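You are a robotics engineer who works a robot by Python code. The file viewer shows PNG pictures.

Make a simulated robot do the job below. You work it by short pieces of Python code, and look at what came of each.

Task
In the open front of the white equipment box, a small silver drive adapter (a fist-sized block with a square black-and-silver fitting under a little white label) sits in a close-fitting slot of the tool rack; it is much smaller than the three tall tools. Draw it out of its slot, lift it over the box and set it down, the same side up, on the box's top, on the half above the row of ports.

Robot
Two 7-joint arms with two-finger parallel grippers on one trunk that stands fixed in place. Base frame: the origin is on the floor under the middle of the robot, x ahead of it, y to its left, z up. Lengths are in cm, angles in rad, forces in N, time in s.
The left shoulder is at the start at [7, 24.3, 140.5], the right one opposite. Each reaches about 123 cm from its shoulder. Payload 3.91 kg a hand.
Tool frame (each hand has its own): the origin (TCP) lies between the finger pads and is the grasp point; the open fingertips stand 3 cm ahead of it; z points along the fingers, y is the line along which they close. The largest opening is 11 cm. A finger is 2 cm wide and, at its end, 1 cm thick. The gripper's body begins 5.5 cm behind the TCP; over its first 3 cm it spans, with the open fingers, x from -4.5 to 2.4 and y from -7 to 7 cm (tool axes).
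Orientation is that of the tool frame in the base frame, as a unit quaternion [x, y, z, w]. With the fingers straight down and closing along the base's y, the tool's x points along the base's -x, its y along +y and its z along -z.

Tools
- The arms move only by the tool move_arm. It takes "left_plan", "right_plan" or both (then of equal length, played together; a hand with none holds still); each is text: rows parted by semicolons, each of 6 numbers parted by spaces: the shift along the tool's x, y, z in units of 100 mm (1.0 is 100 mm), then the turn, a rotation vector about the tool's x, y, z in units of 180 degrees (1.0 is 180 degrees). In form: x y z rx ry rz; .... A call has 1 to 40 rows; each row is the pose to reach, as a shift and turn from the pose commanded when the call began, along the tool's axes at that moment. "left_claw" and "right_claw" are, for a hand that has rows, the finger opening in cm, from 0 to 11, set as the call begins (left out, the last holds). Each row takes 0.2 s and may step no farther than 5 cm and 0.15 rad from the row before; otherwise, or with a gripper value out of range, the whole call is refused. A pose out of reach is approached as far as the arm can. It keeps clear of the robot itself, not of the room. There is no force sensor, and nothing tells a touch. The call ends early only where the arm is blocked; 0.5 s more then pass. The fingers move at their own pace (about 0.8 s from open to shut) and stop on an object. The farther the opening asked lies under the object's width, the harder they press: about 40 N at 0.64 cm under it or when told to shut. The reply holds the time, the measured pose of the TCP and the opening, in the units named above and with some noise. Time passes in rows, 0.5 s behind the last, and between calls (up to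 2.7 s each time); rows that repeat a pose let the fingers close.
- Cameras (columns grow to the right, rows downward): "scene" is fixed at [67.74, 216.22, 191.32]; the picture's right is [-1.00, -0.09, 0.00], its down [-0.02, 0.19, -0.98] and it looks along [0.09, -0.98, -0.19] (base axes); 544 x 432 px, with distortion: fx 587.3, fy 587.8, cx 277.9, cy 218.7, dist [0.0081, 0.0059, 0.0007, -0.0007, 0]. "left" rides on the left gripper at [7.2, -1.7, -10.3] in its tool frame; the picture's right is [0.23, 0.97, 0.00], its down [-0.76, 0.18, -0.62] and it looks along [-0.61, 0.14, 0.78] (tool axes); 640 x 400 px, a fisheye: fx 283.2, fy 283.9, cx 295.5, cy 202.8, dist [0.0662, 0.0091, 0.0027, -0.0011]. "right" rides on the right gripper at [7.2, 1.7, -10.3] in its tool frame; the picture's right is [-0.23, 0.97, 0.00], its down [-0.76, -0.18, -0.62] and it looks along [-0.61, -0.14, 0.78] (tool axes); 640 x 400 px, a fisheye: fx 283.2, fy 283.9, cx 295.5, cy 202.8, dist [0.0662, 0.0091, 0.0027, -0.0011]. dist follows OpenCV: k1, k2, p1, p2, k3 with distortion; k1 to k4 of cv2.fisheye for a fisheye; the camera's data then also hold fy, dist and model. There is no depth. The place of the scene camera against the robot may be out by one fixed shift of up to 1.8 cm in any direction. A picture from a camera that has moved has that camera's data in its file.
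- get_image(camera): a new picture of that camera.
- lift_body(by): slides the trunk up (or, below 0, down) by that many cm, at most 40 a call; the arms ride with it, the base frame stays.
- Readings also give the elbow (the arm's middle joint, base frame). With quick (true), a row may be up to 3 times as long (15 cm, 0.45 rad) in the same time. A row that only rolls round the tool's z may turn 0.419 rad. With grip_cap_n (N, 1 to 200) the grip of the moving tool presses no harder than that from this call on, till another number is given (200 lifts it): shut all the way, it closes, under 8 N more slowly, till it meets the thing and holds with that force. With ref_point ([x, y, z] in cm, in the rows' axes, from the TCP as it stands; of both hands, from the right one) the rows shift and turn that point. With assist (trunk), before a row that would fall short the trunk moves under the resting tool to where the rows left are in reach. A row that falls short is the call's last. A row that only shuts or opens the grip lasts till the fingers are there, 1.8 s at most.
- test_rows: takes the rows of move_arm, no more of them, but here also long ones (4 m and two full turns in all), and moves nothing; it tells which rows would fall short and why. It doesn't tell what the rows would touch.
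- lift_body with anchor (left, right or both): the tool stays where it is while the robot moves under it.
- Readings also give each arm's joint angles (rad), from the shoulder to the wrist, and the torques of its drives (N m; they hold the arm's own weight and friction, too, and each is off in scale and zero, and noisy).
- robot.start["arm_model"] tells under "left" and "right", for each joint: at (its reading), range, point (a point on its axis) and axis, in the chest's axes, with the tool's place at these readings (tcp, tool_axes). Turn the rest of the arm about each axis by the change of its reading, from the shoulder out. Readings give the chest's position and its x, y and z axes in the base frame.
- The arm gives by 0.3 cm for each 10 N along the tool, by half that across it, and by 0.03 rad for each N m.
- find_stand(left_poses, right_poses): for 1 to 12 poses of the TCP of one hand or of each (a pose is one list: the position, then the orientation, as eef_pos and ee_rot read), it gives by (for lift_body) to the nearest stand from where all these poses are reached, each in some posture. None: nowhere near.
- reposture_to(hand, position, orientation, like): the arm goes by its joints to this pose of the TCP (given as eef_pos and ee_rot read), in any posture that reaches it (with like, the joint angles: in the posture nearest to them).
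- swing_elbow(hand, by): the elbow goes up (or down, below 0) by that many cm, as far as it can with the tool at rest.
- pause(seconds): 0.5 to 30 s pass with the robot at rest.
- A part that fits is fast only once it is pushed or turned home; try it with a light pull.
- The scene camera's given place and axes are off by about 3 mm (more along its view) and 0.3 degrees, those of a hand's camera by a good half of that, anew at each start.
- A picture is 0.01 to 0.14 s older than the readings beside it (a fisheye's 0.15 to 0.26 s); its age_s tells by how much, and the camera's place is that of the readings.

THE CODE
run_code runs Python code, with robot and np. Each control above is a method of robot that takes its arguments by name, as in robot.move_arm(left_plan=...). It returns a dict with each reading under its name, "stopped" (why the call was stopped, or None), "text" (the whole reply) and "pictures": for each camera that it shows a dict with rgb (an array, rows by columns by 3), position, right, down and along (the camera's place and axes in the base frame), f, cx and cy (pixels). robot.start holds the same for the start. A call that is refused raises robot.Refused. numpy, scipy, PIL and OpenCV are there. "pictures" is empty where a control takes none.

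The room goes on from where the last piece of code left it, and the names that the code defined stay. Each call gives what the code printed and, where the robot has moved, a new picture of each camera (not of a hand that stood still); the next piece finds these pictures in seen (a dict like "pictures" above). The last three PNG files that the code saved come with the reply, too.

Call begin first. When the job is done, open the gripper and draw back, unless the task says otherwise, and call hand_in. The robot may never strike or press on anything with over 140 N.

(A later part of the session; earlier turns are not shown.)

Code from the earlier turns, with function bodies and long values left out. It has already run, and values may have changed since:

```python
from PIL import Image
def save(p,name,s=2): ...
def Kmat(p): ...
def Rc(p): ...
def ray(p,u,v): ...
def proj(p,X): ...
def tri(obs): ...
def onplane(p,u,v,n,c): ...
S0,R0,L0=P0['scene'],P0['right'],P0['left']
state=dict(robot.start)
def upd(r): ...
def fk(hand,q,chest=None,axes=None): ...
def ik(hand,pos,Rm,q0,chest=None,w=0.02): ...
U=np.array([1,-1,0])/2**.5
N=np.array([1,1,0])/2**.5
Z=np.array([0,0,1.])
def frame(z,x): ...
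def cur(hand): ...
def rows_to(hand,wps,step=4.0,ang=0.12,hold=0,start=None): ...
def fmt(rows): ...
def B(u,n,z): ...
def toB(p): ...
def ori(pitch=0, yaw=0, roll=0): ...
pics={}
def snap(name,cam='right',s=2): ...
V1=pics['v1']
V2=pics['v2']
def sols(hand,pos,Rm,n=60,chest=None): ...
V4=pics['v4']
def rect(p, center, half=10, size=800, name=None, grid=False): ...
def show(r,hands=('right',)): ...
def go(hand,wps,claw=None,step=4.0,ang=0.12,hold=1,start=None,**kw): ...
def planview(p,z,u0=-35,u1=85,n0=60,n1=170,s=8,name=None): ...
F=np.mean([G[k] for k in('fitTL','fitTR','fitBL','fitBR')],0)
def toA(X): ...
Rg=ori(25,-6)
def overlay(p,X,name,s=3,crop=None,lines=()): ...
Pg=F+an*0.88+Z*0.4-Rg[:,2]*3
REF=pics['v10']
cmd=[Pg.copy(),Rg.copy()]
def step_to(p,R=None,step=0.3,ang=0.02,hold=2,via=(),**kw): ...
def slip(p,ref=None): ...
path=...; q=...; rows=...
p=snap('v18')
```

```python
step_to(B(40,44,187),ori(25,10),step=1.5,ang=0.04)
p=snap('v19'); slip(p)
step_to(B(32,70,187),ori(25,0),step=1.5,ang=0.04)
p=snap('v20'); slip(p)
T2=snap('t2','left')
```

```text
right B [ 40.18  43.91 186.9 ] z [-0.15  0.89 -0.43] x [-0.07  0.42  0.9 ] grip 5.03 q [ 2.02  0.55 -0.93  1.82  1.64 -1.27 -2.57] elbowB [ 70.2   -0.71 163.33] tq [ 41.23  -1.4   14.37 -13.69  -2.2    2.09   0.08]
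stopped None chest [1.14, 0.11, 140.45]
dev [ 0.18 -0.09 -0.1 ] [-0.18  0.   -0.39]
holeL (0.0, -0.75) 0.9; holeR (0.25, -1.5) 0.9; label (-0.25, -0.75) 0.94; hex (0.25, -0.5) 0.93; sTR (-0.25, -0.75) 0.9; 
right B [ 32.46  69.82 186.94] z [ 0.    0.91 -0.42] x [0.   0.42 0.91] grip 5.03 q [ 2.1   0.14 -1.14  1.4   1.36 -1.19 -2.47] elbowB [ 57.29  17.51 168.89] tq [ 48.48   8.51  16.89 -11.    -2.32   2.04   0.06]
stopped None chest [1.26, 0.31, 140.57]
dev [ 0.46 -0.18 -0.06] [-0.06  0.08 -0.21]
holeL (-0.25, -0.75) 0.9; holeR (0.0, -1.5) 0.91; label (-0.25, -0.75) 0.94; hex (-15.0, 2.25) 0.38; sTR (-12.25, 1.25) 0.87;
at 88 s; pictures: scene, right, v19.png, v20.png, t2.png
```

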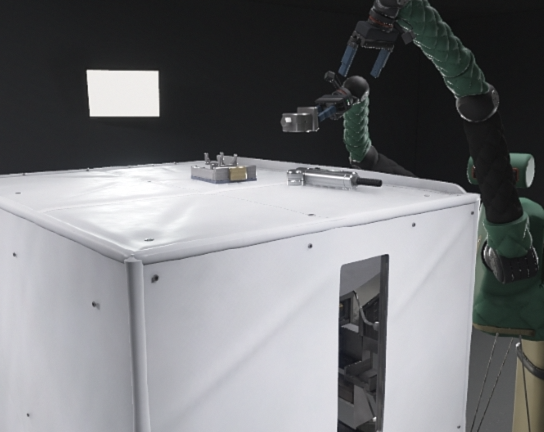

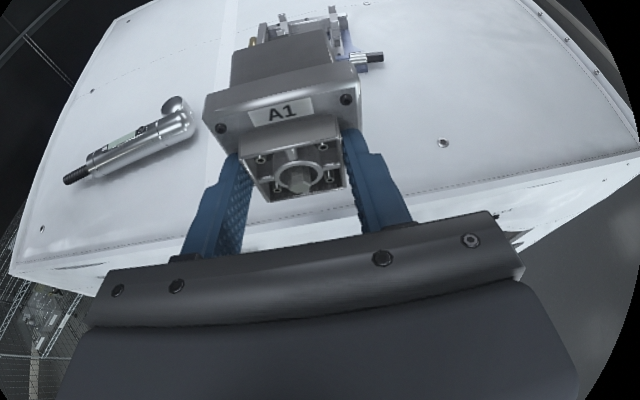

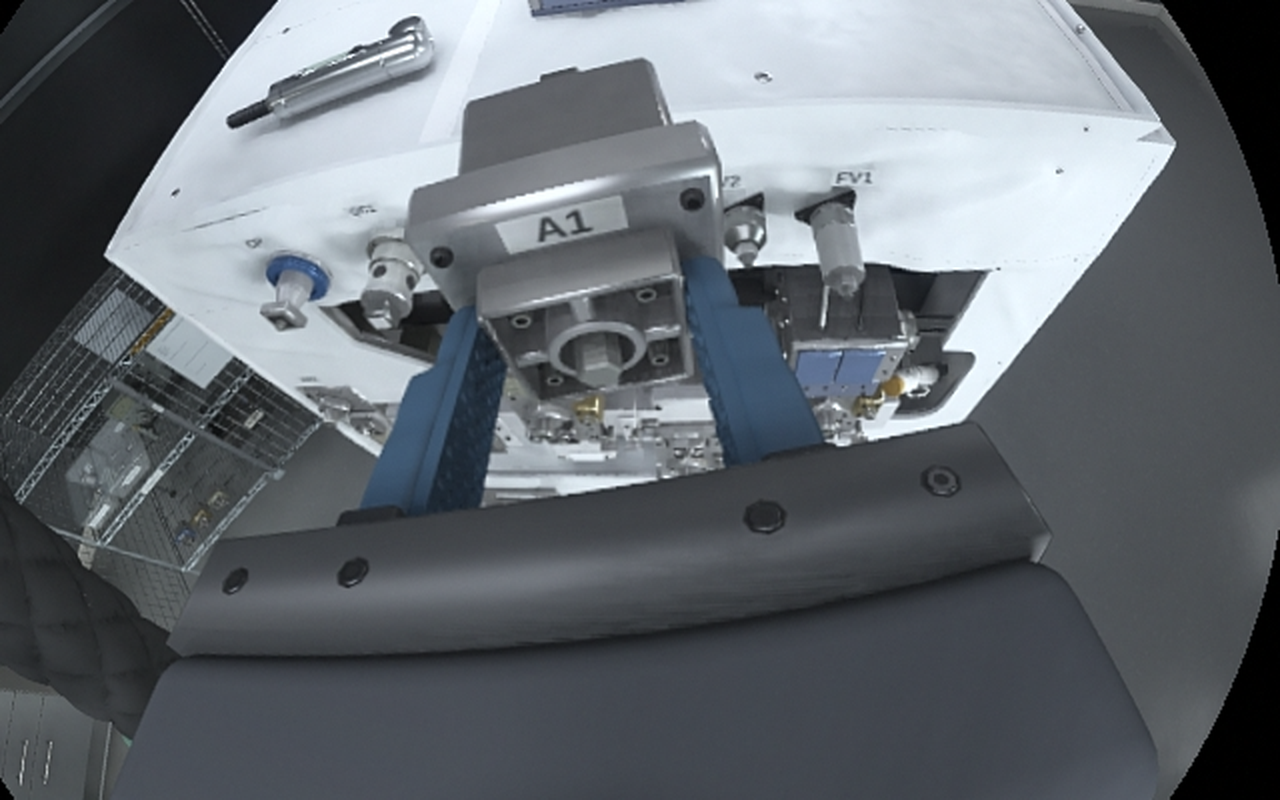

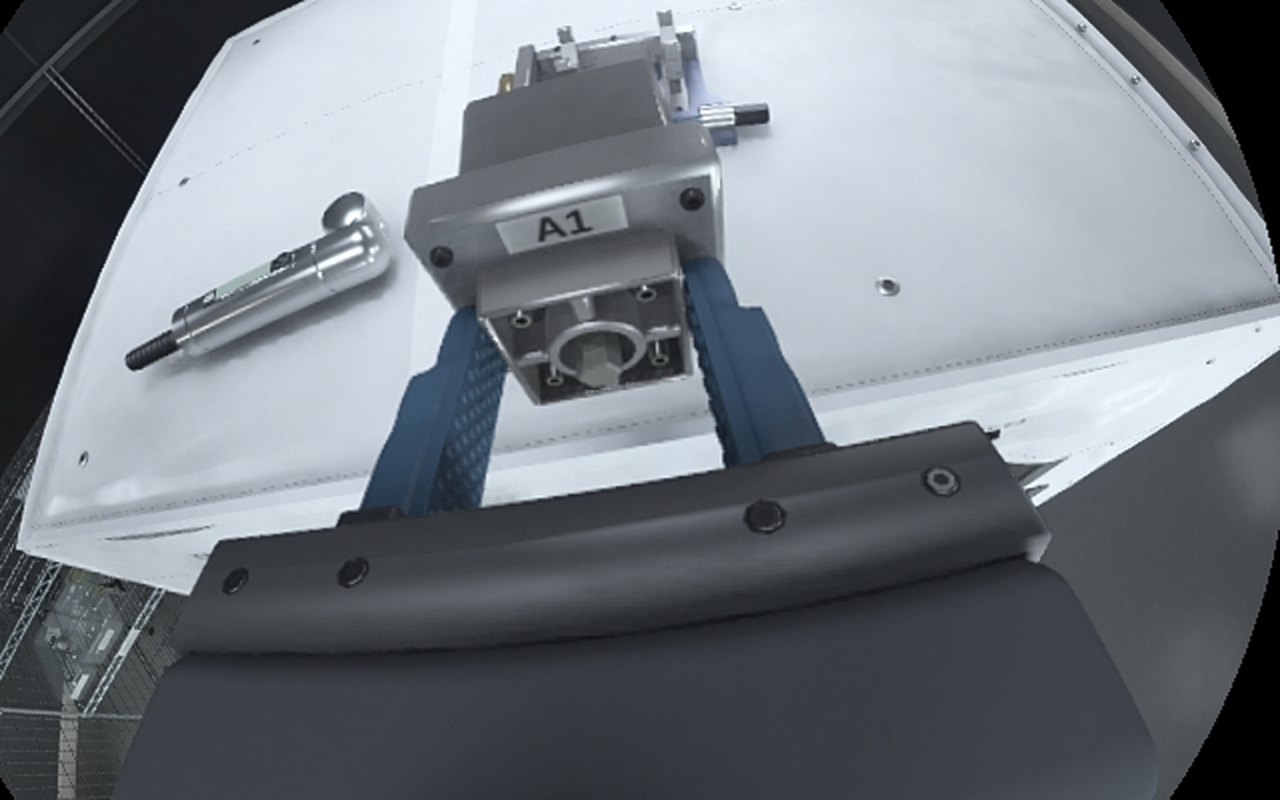

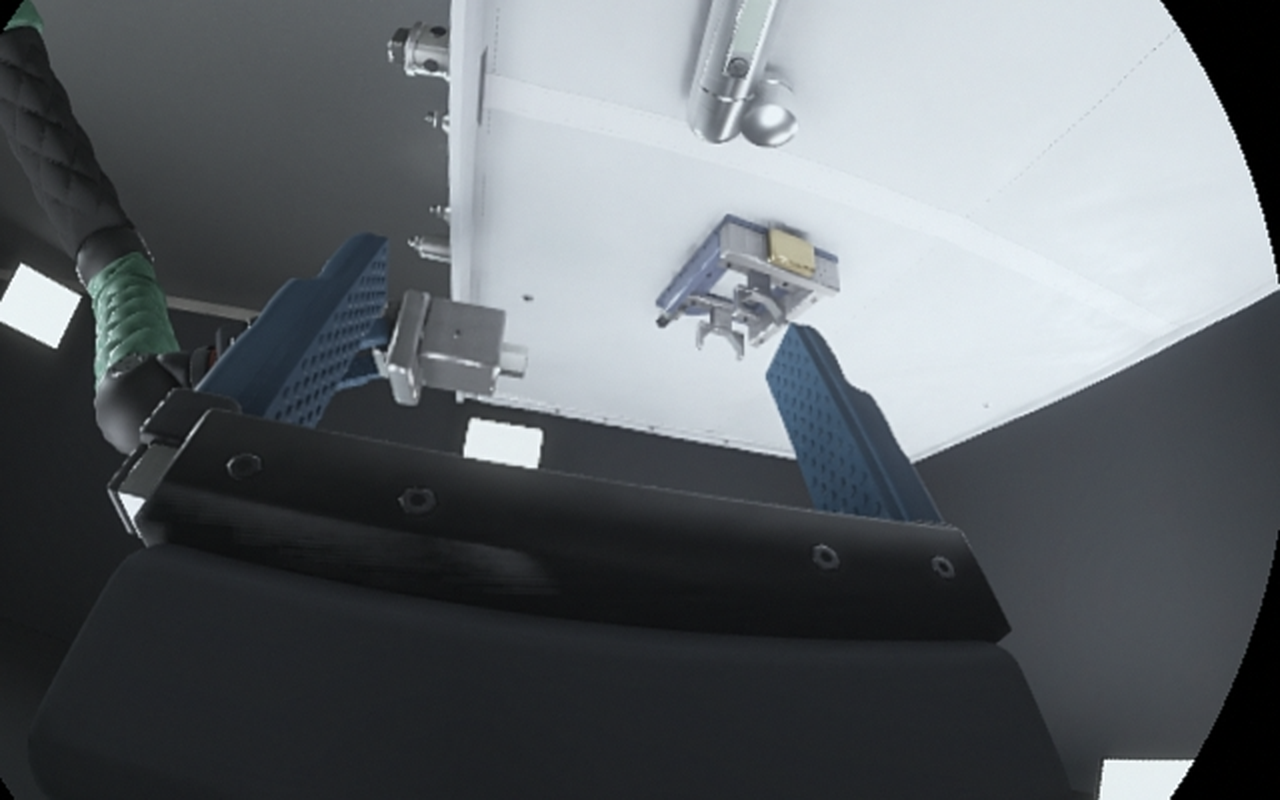

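```python
V19,V20=pics['v19'],pics['v20']
for nm,o in dict(holeR=[(T2,264,149),(V19,381.5,38.3),(V20,444,143)],holeL=[(L0,336.5,58.5),(V20,41.5,229),(V19,88,95.5)],
   button=[(T2,369,34),(V20,141,130.5)],handle=[(L0,305,145),(V20,65,181),(V19,115,61)],
   fixFL=[(T2,364,108),(V19,265.5,8)],pin=[(T2,331,161),(V20,383,57)],cornerL=[(V19,53,127),(V20,9,274)]).items():
    X,e=tri(o); print(nm,toB(X),np.array(e))
a1=planview(V20,170.2,0,70,70,125,12); a2=planview(T2,170.2,0,70,70,125,12)
Image.fromarray(np.hstack([a1,a2])).save('plan2.png')
S=snap('s2','scene')
Image.fromarray(S['rgb'][60:200,180:400]).resize((1320,840),Image.LANCZOS).save('s2.png')
Fn=cur('right')[0]+cur('right')[1]@(Rg.T@(F-Pg)); print('F now',toB(Fn))
rect(T2,Fn+N*4,12,800,'side');
```

```text
holeR [ 48.82  83.14 168.44] [0.03 0.05 0.08]
holeL [-19.94  83.01 168.6 ] [0.2  0.06 0.17]
button [  8.03  92.74 173.64] [0.05 0.05]
handle [-11.33  89.87 171.39] [0.08 0.09 0.05]
fixFL [ 25.7   99.5  169.29] [0.06 0.06]
pin [ 45.36  99.47 170.11] [0.12 0.12]
cornerL [-28.5   74.61 168.99] [0.03 0.03]
F now [ 32.46  71.66 185.27]
at 88 s; pictures: scene, plan2.png, s2.png, side.png
```

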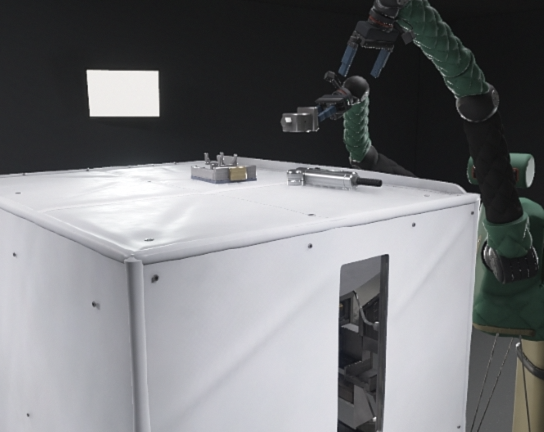

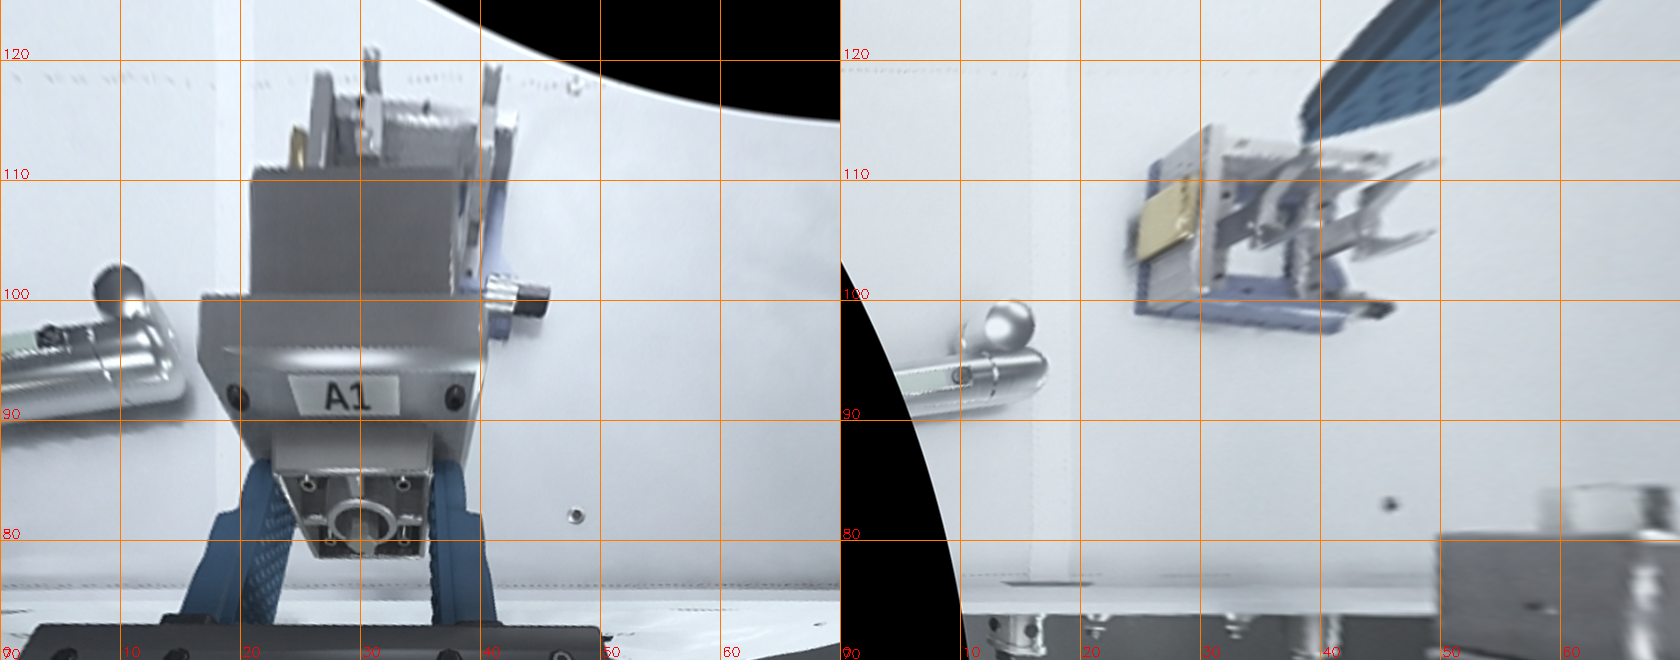

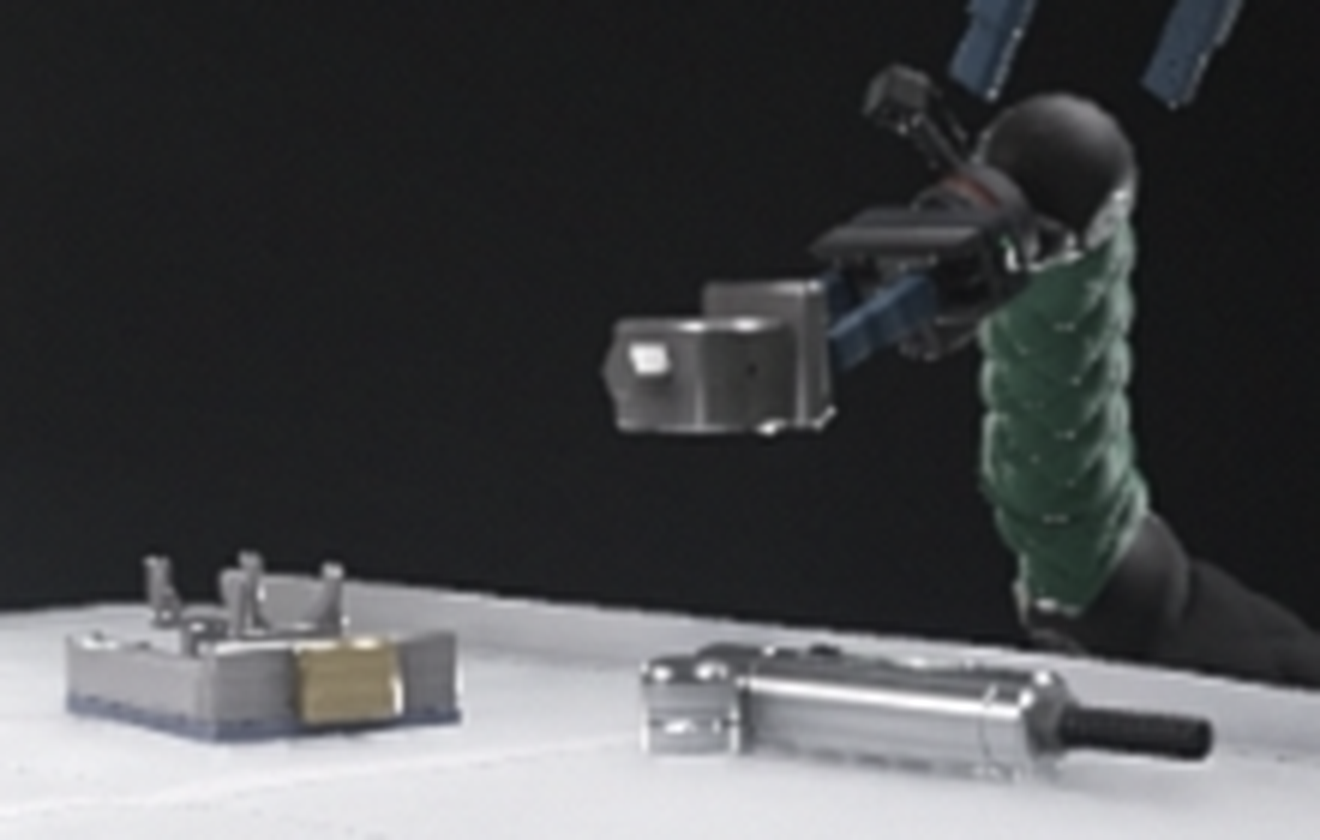

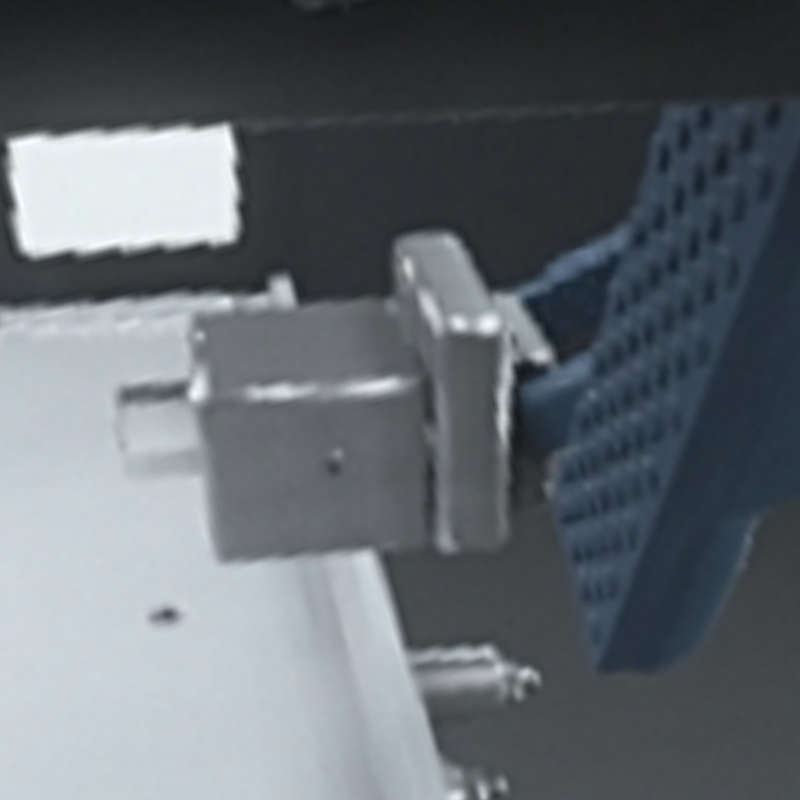

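```python
kn=[((381.5,183),B(-11.33,89.87,171.39)),((256.3,180),B(25.7,99.5,169.29)),((427,196),B(-19.94,83.01,168.6)),((317,168.3),B(8.03,92.74,173.64))]
for uv,X in kn:
    o,d=ray(S,*uv); q=o+d*((X-o)@d); print(toB(X-q),X-q)
sh=np.mean([X-(ray(S,*uv)[0]+ray(S,*uv)[1]*((X-ray(S,*uv)[0])@ray(S,*uv)[1])) for uv,X in kn],0); print(sh)
def fixS(p):
    p=dict(p); p['position']=np.array(p['position'])+sh; return p
for uv in[(400,174.5),(340,167.8),(280,161.3),(245,157.3)]:
    print(toB(onplane(fixS(S),*uv,N,75.5)))
print('right corner',toB(onplane(V19,587,72,Z,168.5)))
# adapter outline from the side view
sd=pics['side']; u_=toB(Fn)[0]
for nm,uv,du in(('body rear bottom',(222,558),-3.2),('body rear top',(205,392),-3.2),('body front bottom',(432,550),-3.2),('plate bottom',(500,548),-3.75),('plate top',(497,322),-3.75),('stub end',(118,400),-0.8)):
    print(nm,toB(onplane(sd,*uv,U,u_+du))-toB(Fn))
Image.fromarray(S['rgb'][140:215,230:490]).resize((1560,450),Image.LANCZOS).save('s3.png')
```

```text
[ 0.02  0.25 -1.43] [ 0.19  0.17 -1.43]
[-0.27 -0.05 -1.5 ] [-0.22  0.16 -1.5 ]
[-0.02  0.23 -1.34] [ 0.15  0.17 -1.34]
[-0.24 -0.04 -1.43] [-0.2   0.14 -1.43]
[-0.02  0.16 -1.43]
[ -5.78  75.5  171.94]
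[ 16.52  75.5  171.97]
[ 44.16  75.5  171.93]
[ 63.57  75.5  171.98]
right corner [ 85.69  75.5  168.5 ]
body rear bottom [-3.2   9.68 -3.08]
body rear top [-3.2   9.91  2.13]
body front bottom [-3.2   3.59 -3.41]
plate bottom [-3.75  1.69 -3.22]
plate top [-3.75  1.96  3.84]
stub end [-0.8  12.29  0.99]
at 88 s; pictures: s3.png
```

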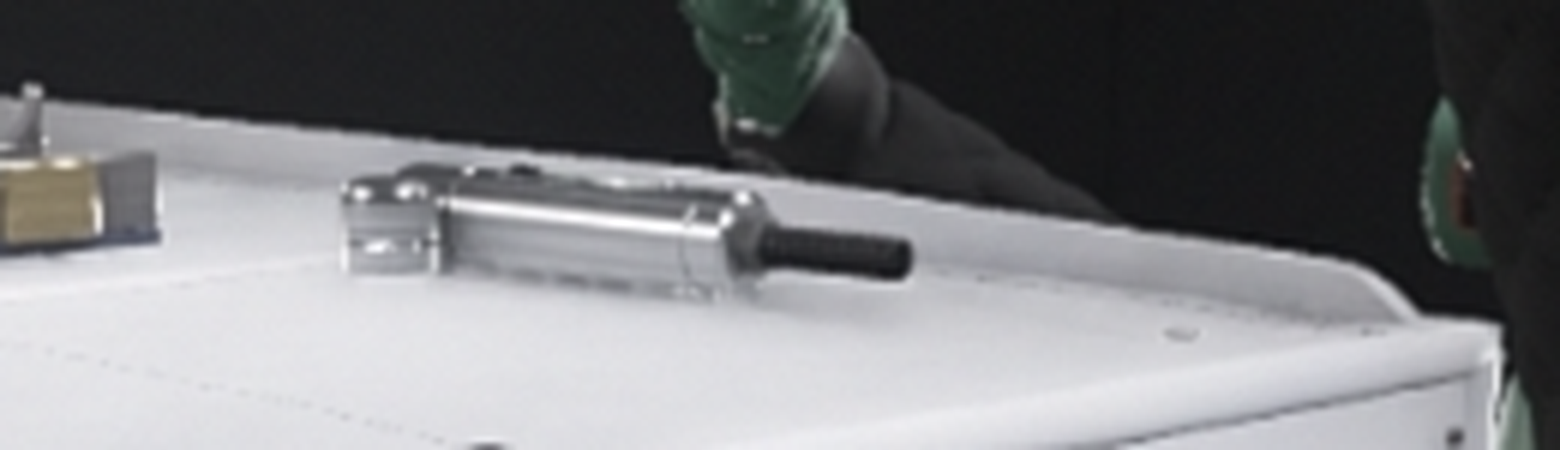

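```python
cmd[0]=cmd[0]+U*0.3-N*0.1   # measured offset of the commanded pose
step_to(B(21,87,182),ori(25,-1),step=1.5,ang=0.04,via=[(B(21,86,186),ori(25,-1))])
p=snap('v21'); slip(p)
T3=snap('t3','left')
def Fnow(): return cur('right')[0]+cur('right')[1]@(Rg.T@(F-Pg))
print(toB(Fnow()))
rect(T3,B(21,88,174),18,900,'side')
a1=planview(p,169.1,0,50,70,115,16); Image.fromarray(a1).save('plan2.png')
```

```text
right B [ 20.81  87.01 182.12] z [ 0.02  0.91 -0.42] x [0.01 0.42 0.91] grip 5.03 q [ 2.12 -0.21 -1.24  1.01  1.28 -1.05 -2.48] elbowB [ 42.87  29.14 168.33] tq [48.39 19.04 16.06 -9.68 -2.06  2.07  0.05]
stopped None chest [1.22, 0.59, 140.51]
dev [-0.19  0.01  0.12] [ 0.18  0.23 -0.1 ]
holeL (0.0, -0.75) 0.9; holeR (-0.25, -1.5) 0.91; label (-0.25, -0.75) 0.93; hex (5.5, 6.75) 0.53; sTR (-12.5, 1.25) 0.89; 
[ 20.84  88.85 180.46]
at 94 s; pictures: scene, right, t3.png, side.png, plan2.png
```

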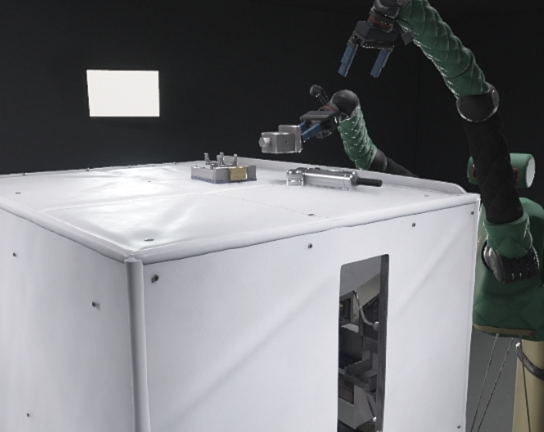

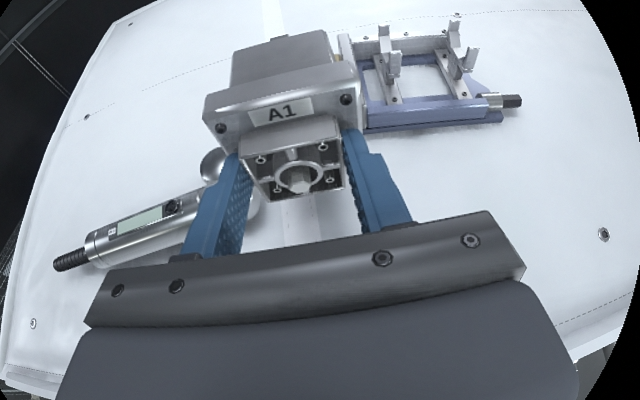

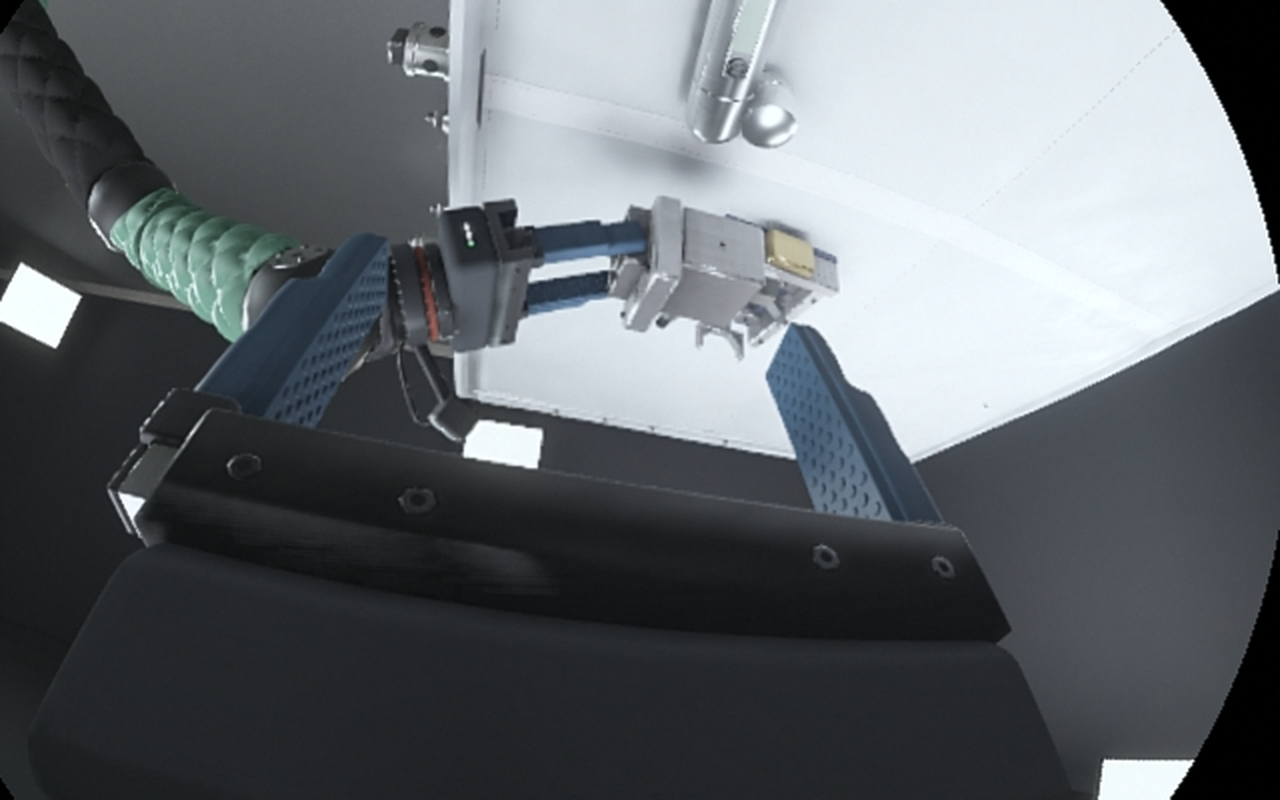

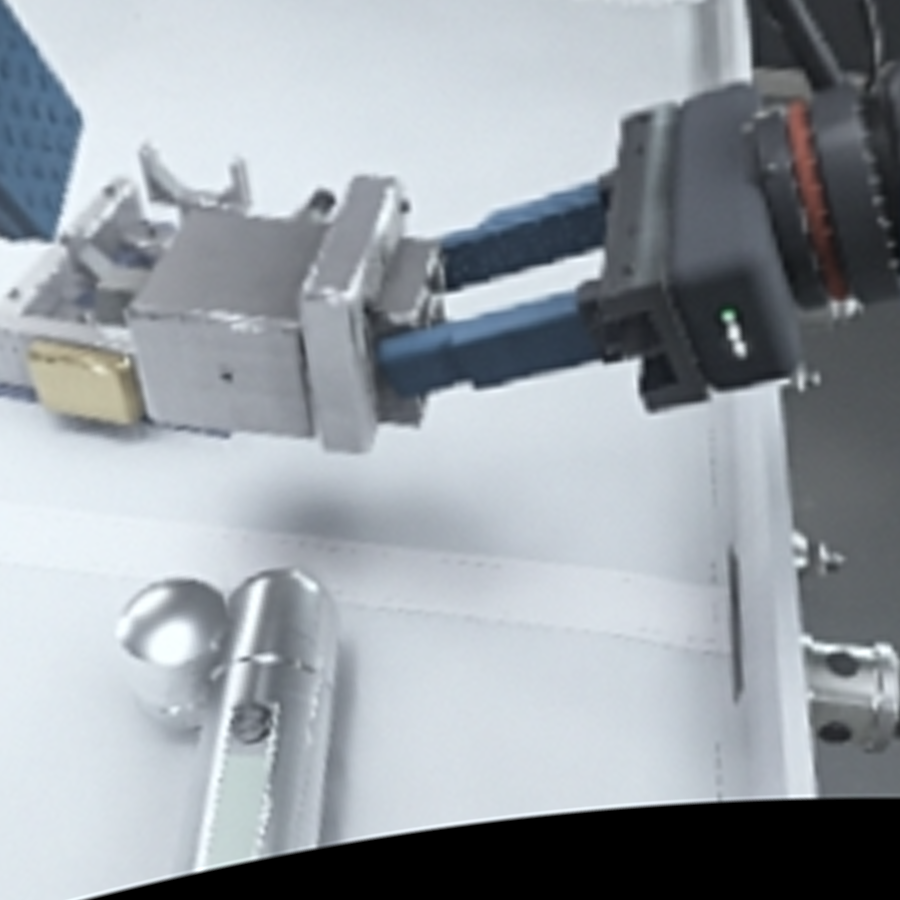

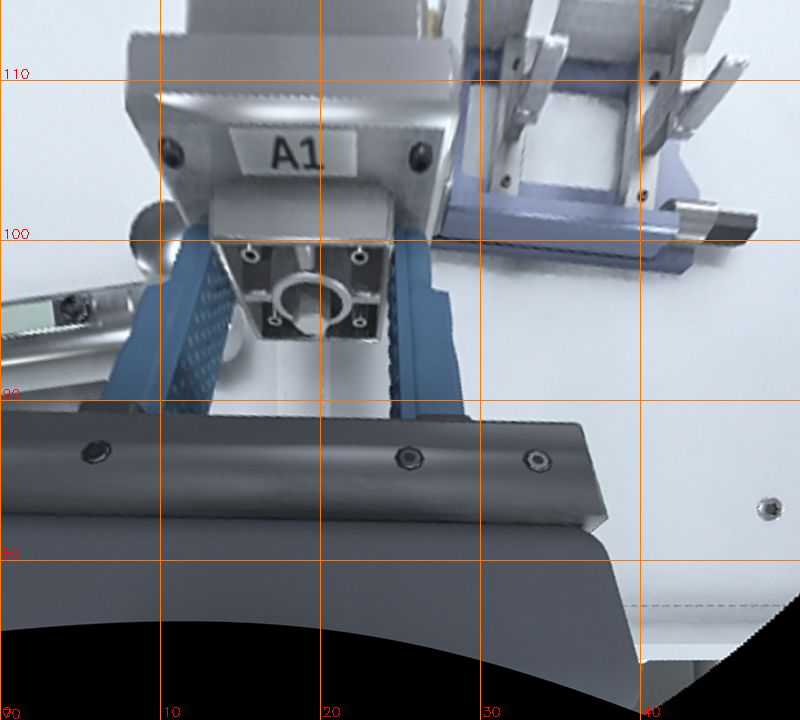

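```python
feat={'holeL':(221,129),'holeR':(346,100),'label':(282,113),'plateTL':(208,98),'bodyTR':(324,33)}
step_to(B(21.2,87,175.2),step=0.6,ang=0.04)
p=snap('v22'); slip(p,pics['v21'])
T4=snap('t4','left'); print(toB(Fnow()))
rect(T4,B(21,88,172),18,900,'side')
S=snap('s4','scene'); Image.fromarray(S['rgb'][110:210,210:380]).resize((1360,800),Image.LANCZOS).save('s4.png')
```

```text
right B [ 21.21  87.02 175.22] z [ 0.02  0.91 -0.42] x [0.01 0.42 0.91] grip 5.03 q [ 2.04 -0.16 -1.28  1.16  1.19 -1.03 -2.37] elbowB [ 46.53  29.54 165.61] tq [50.59 15.85 18.01 -9.4  -2.17  1.81  0.05]
stopped None chest [1.27, 0.53, 140.42]
dev [0.01 0.02 0.02] [ 0.26  0.16 -0.26]
holeL (0.0, 0.0) 0.99; holeR (0.0, 0.0) 0.99; label (0.0, 0.0) 1.0; plateTL (0.0, 0.0) 1.0; bodyTR (-13.25, 15.0) 0.86; 
[ 21.25  88.86 173.56]
at 99 s; pictures: scene, right, t4.png, side.png, s4.png
```

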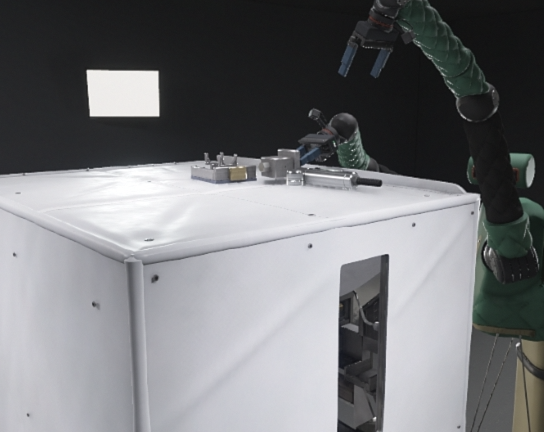

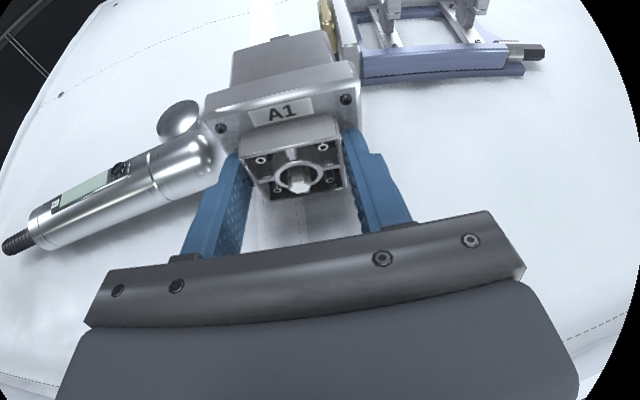

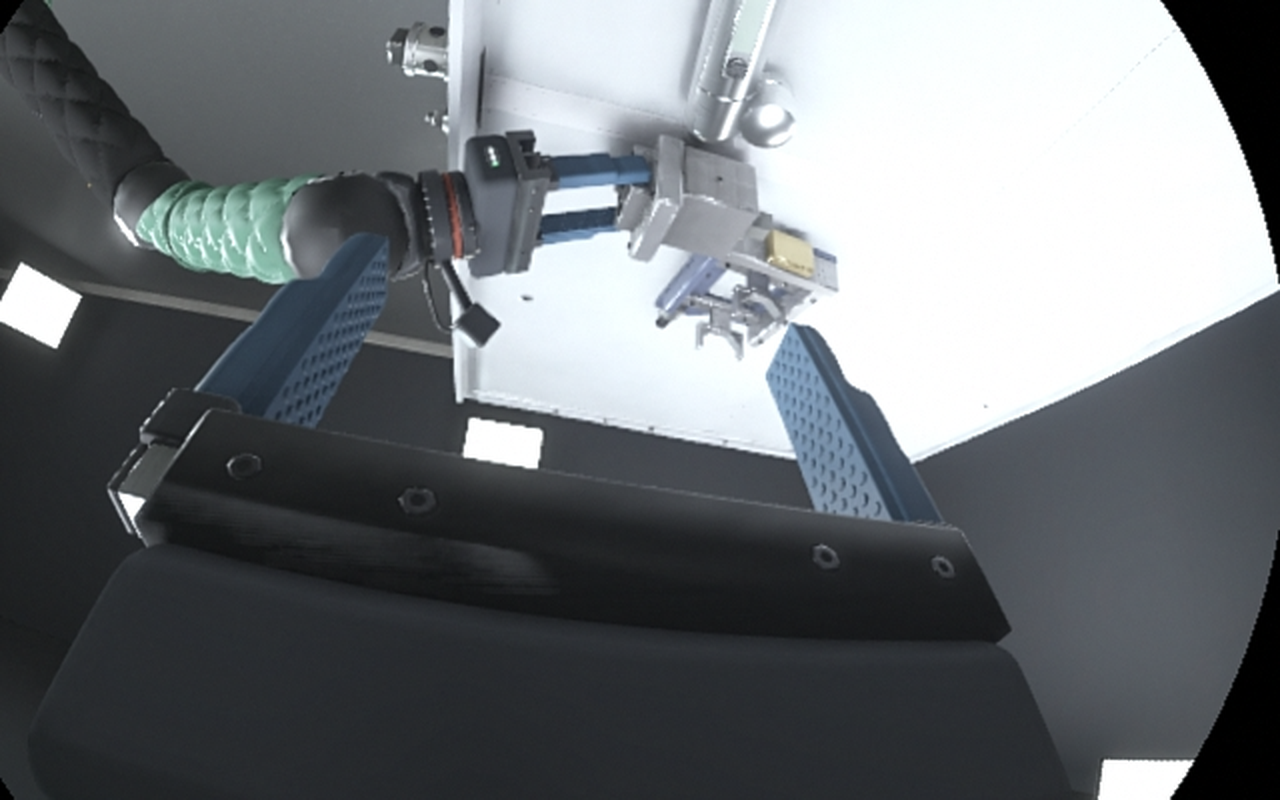

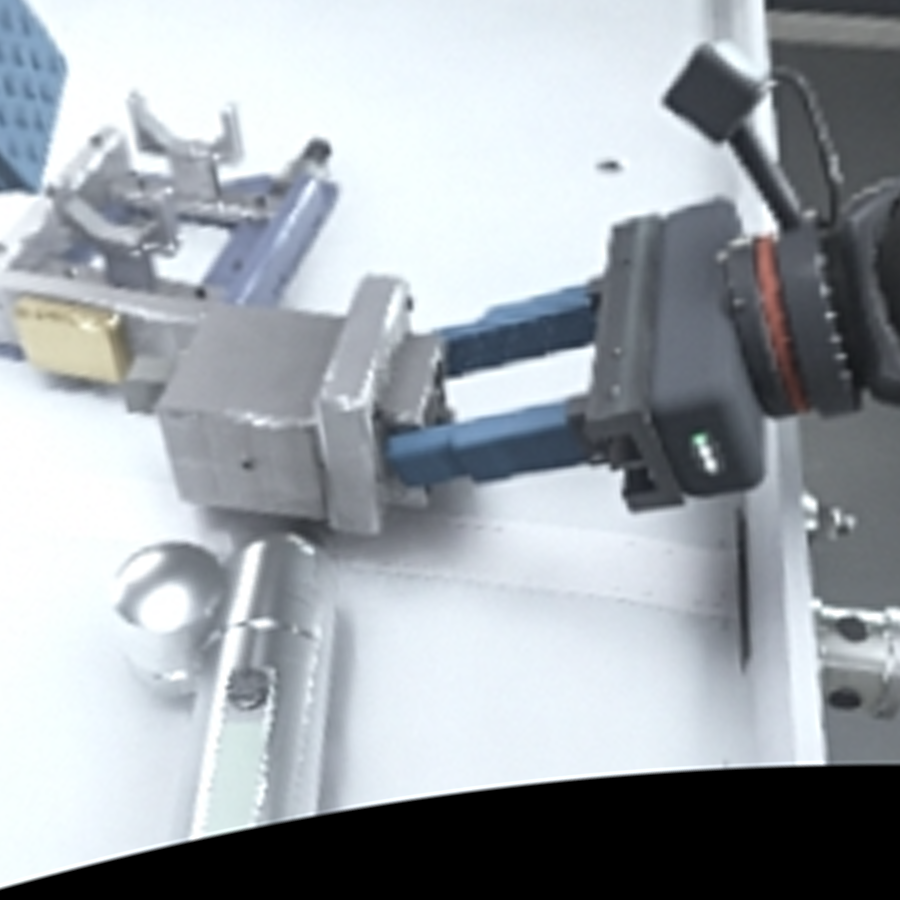

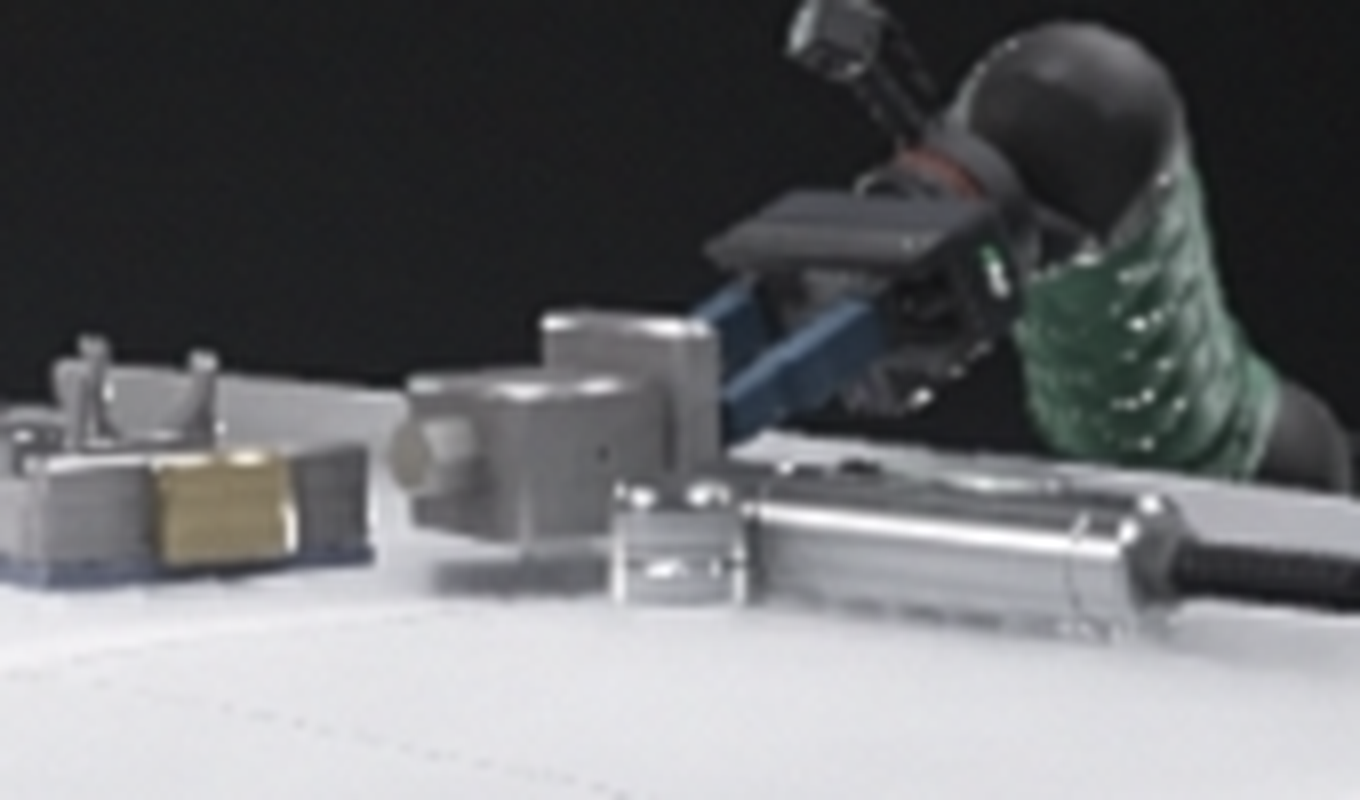

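```python
feat={'holeL':(221,129),'holeR':(346,100),'label':(282,113),'plateTL':(208,98)}
import io,contextlib
def tq(n=3):
    a=[];z=[]
    for i in range(n):
        upd(robot.pause(seconds=0.5)); a.append(state['right_joint torques']); z.append(state['right_eef_pos'][2])
    return np.mean(a,0),np.mean(z)
t0,z0=tq(); print(t0,z0)
for i in range(10):
    with contextlib.redirect_stdout(io.StringIO()):
        r=step_to(cmd[0]-Z*0.25,step=0.13,hold=1)
    t,z=tq(2); print(round(cmd[0][2],2),round(z,2),t-t0,r['stopped'])
    if r['stopped'] or np.hypot(*(t-t0)[4:6])>0.6: break
p=snap('v23'); slip(p,pics['v21'])
S=snap('s4','scene'); Image.fromarray(S['rgb'][110:210,210:380]).resize((1360,800),Image.LANCZOS).save('s4.png')
```

```text
[50.44 16.35 17.9  -9.35 -2.28  1.85  0.07] 175.23
174.95 175.05 [ 0.12 -0.22  0.12 -0.48 -0.04 -0.03  0.  ] None
174.7 174.81 [ 0.14 -0.15  0.25 -0.28  0.01 -0.03  0.03] None
174.45 174.5 [ 0.12 -0.21  0.08 -0.23 -0.   -0.02  0.02] None
174.2 174.25 [ 0.47 -0.39  0.31 -0.31 -0.   -0.05  0.01] None
173.95 173.92 [ 0.45 -0.47  0.32 -0.61 -0.03 -0.04  0.  ] None
173.7 173.81 [-2.76 -2.51 -1.7   0.22  0.48 -0.52  0.04] None
holeL (0.0, 0.0) 0.98; holeR (-0.25, 0.0) 0.98; label (0.0, -0.25) 0.99; plateTL (0.0, 0.0) 1.0;
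at 112 s; pictures: scene, right, v23.png, s4.png
```

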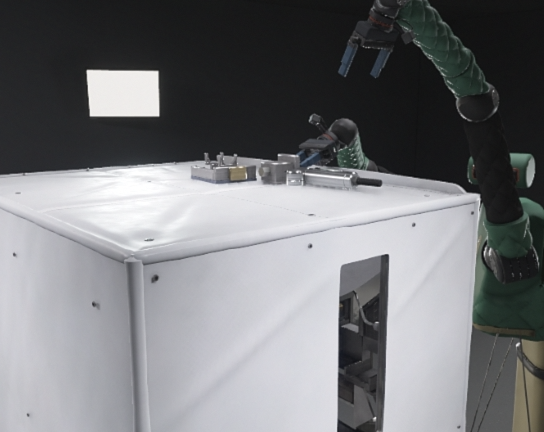

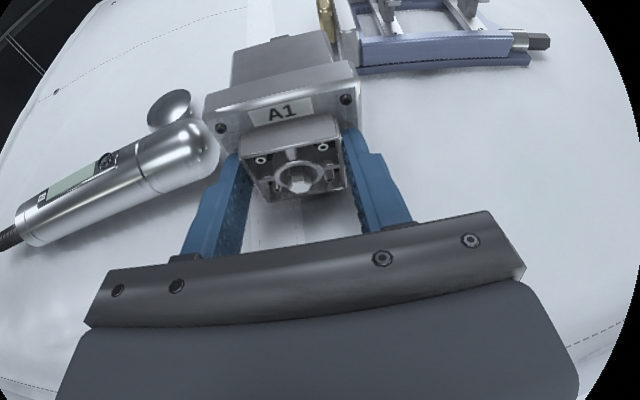

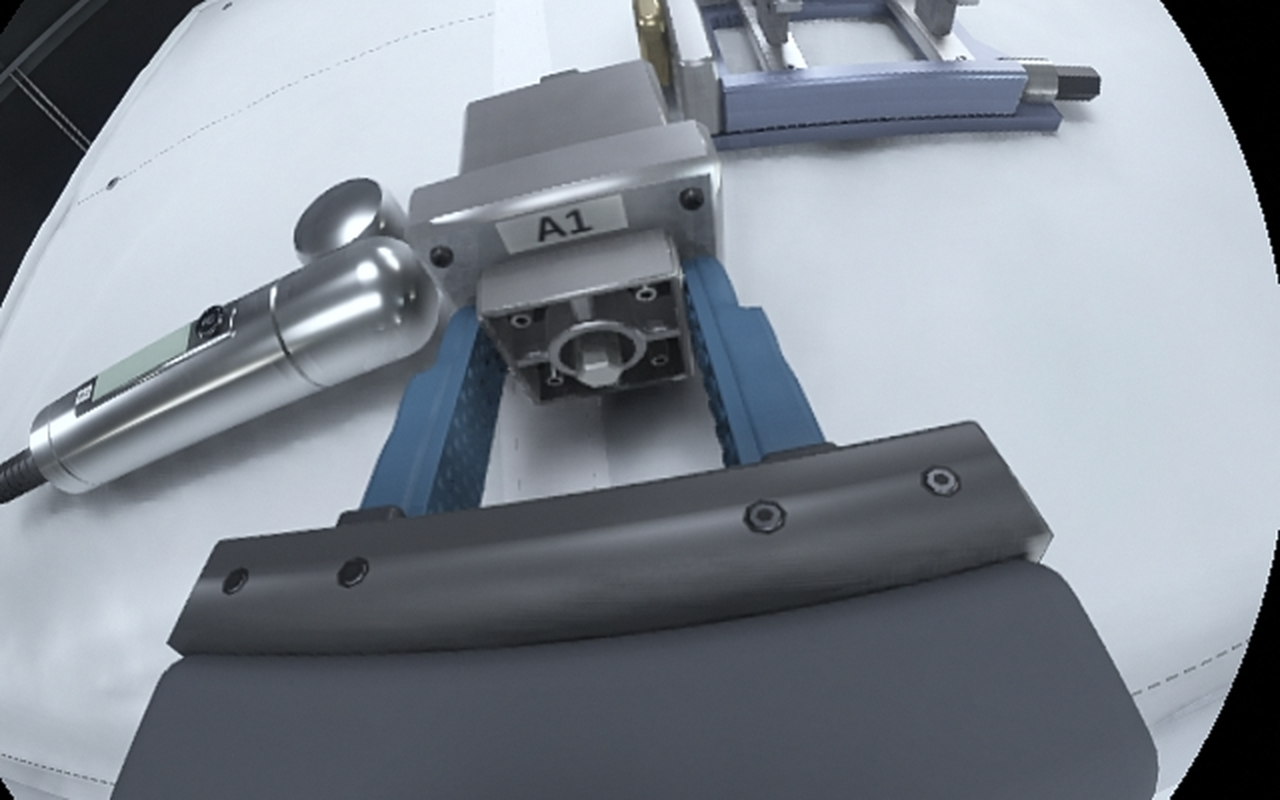

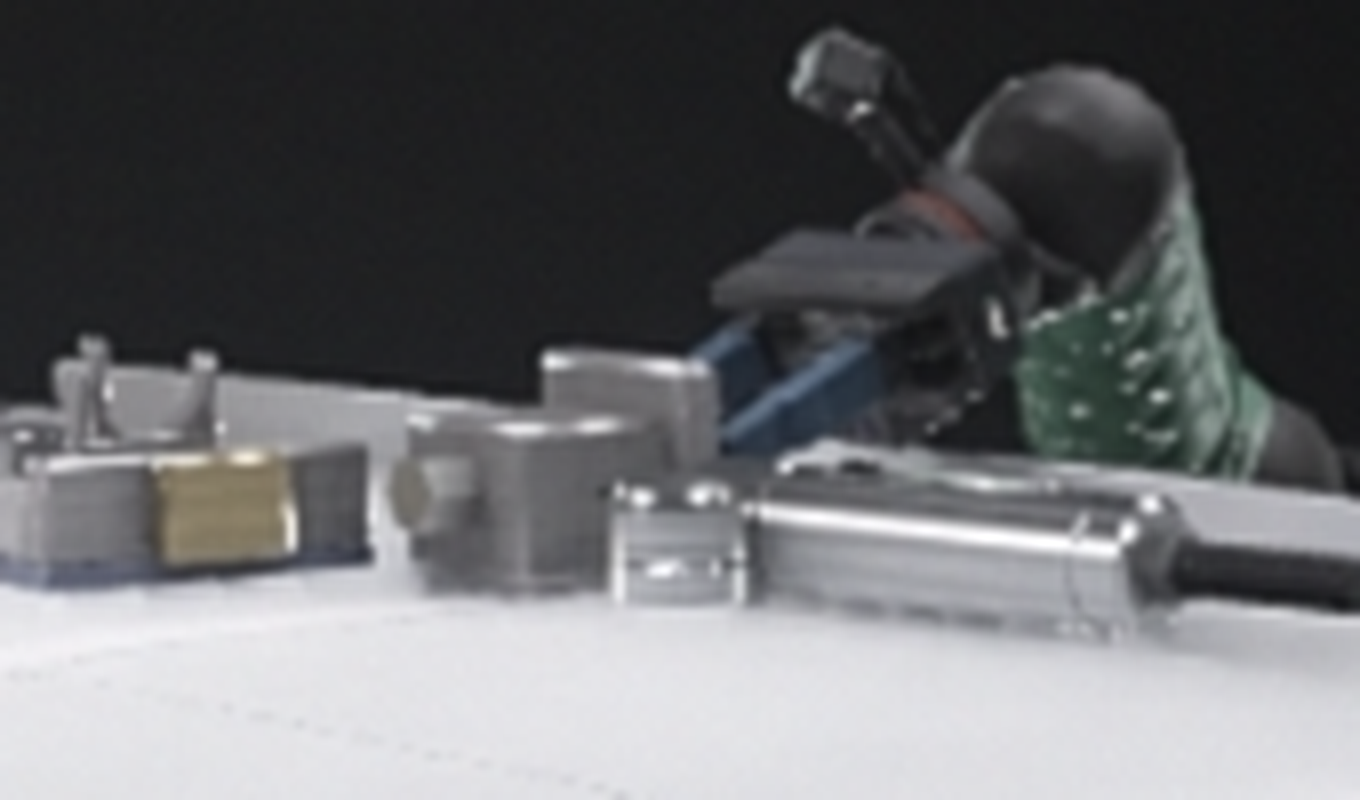

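```python
step_to(cmd[0]-Z*0.1,step=0.1,hold=2)
r=upd(robot.move_arm(right_plan=';'.join(['0 0 0 0 0 0']*4),right_claw=7.0)); show(r)
p=snap('v24'); slip(p,pics['v23'])
step_to(cmd[0]-cmd[1][:,2]*4+Z*0.8,step=0.5)
p=snap('v25')
```

```text
right B [ 21.23  86.91 173.79] z [ 0.02  0.91 -0.41] x [0.01 0.41 0.91] grip 5.03 q [ 2.02 -0.15 -1.29  1.19  1.16 -1.01 -2.34] elbowB [ 47.04  29.32 164.6 ] tq [44.44 12.41 14.4  -7.35 -0.94  0.54  0.15]
stopped None chest [1.24, 0.62, 140.52]
dev [ 0.03 -0.09  0.19] [ 0.88  0.17 -0.22]
right B [ 21.22  87.05 173.69] z [ 0.02  0.91 -0.42] x [0.01 0.42 0.91] grip 7.01 q [ 2.02 -0.16 -1.29  1.18  1.17 -1.02 -2.35] elbowB [ 46.9   29.49 164.54] tq [46.29 13.6  15.05 -9.05 -1.29  0.8   0.07]
stopped None chest [1.21, 0.59, 140.52]
holeL (-0.75, -1.75) 0.98; holeR (1.0, -2.5) 0.94; label (0.0, -2.0) 0.99; plateTL (-1.0, -2.25) 1.0; 
right B [ 21.16  83.26 176.17] z [ 0.02  0.91 -0.42] x [0.01 0.42 0.91] grip 7.01 q [ 2.06 -0.11 -1.28  1.25  1.2  -1.06 -2.32] elbowB [ 48.25  27.6  166.52] tq [44.89 12.93 15.04 -9.45 -1.39  0.73  0.03]
stopped None chest [1.16, 0.53, 140.38]
dev [ 0.03 -0.11  0.08] [ 0.33  0.09 -0.43]
at 118 s; pictures: scene, right, v24.png, v25.png
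```

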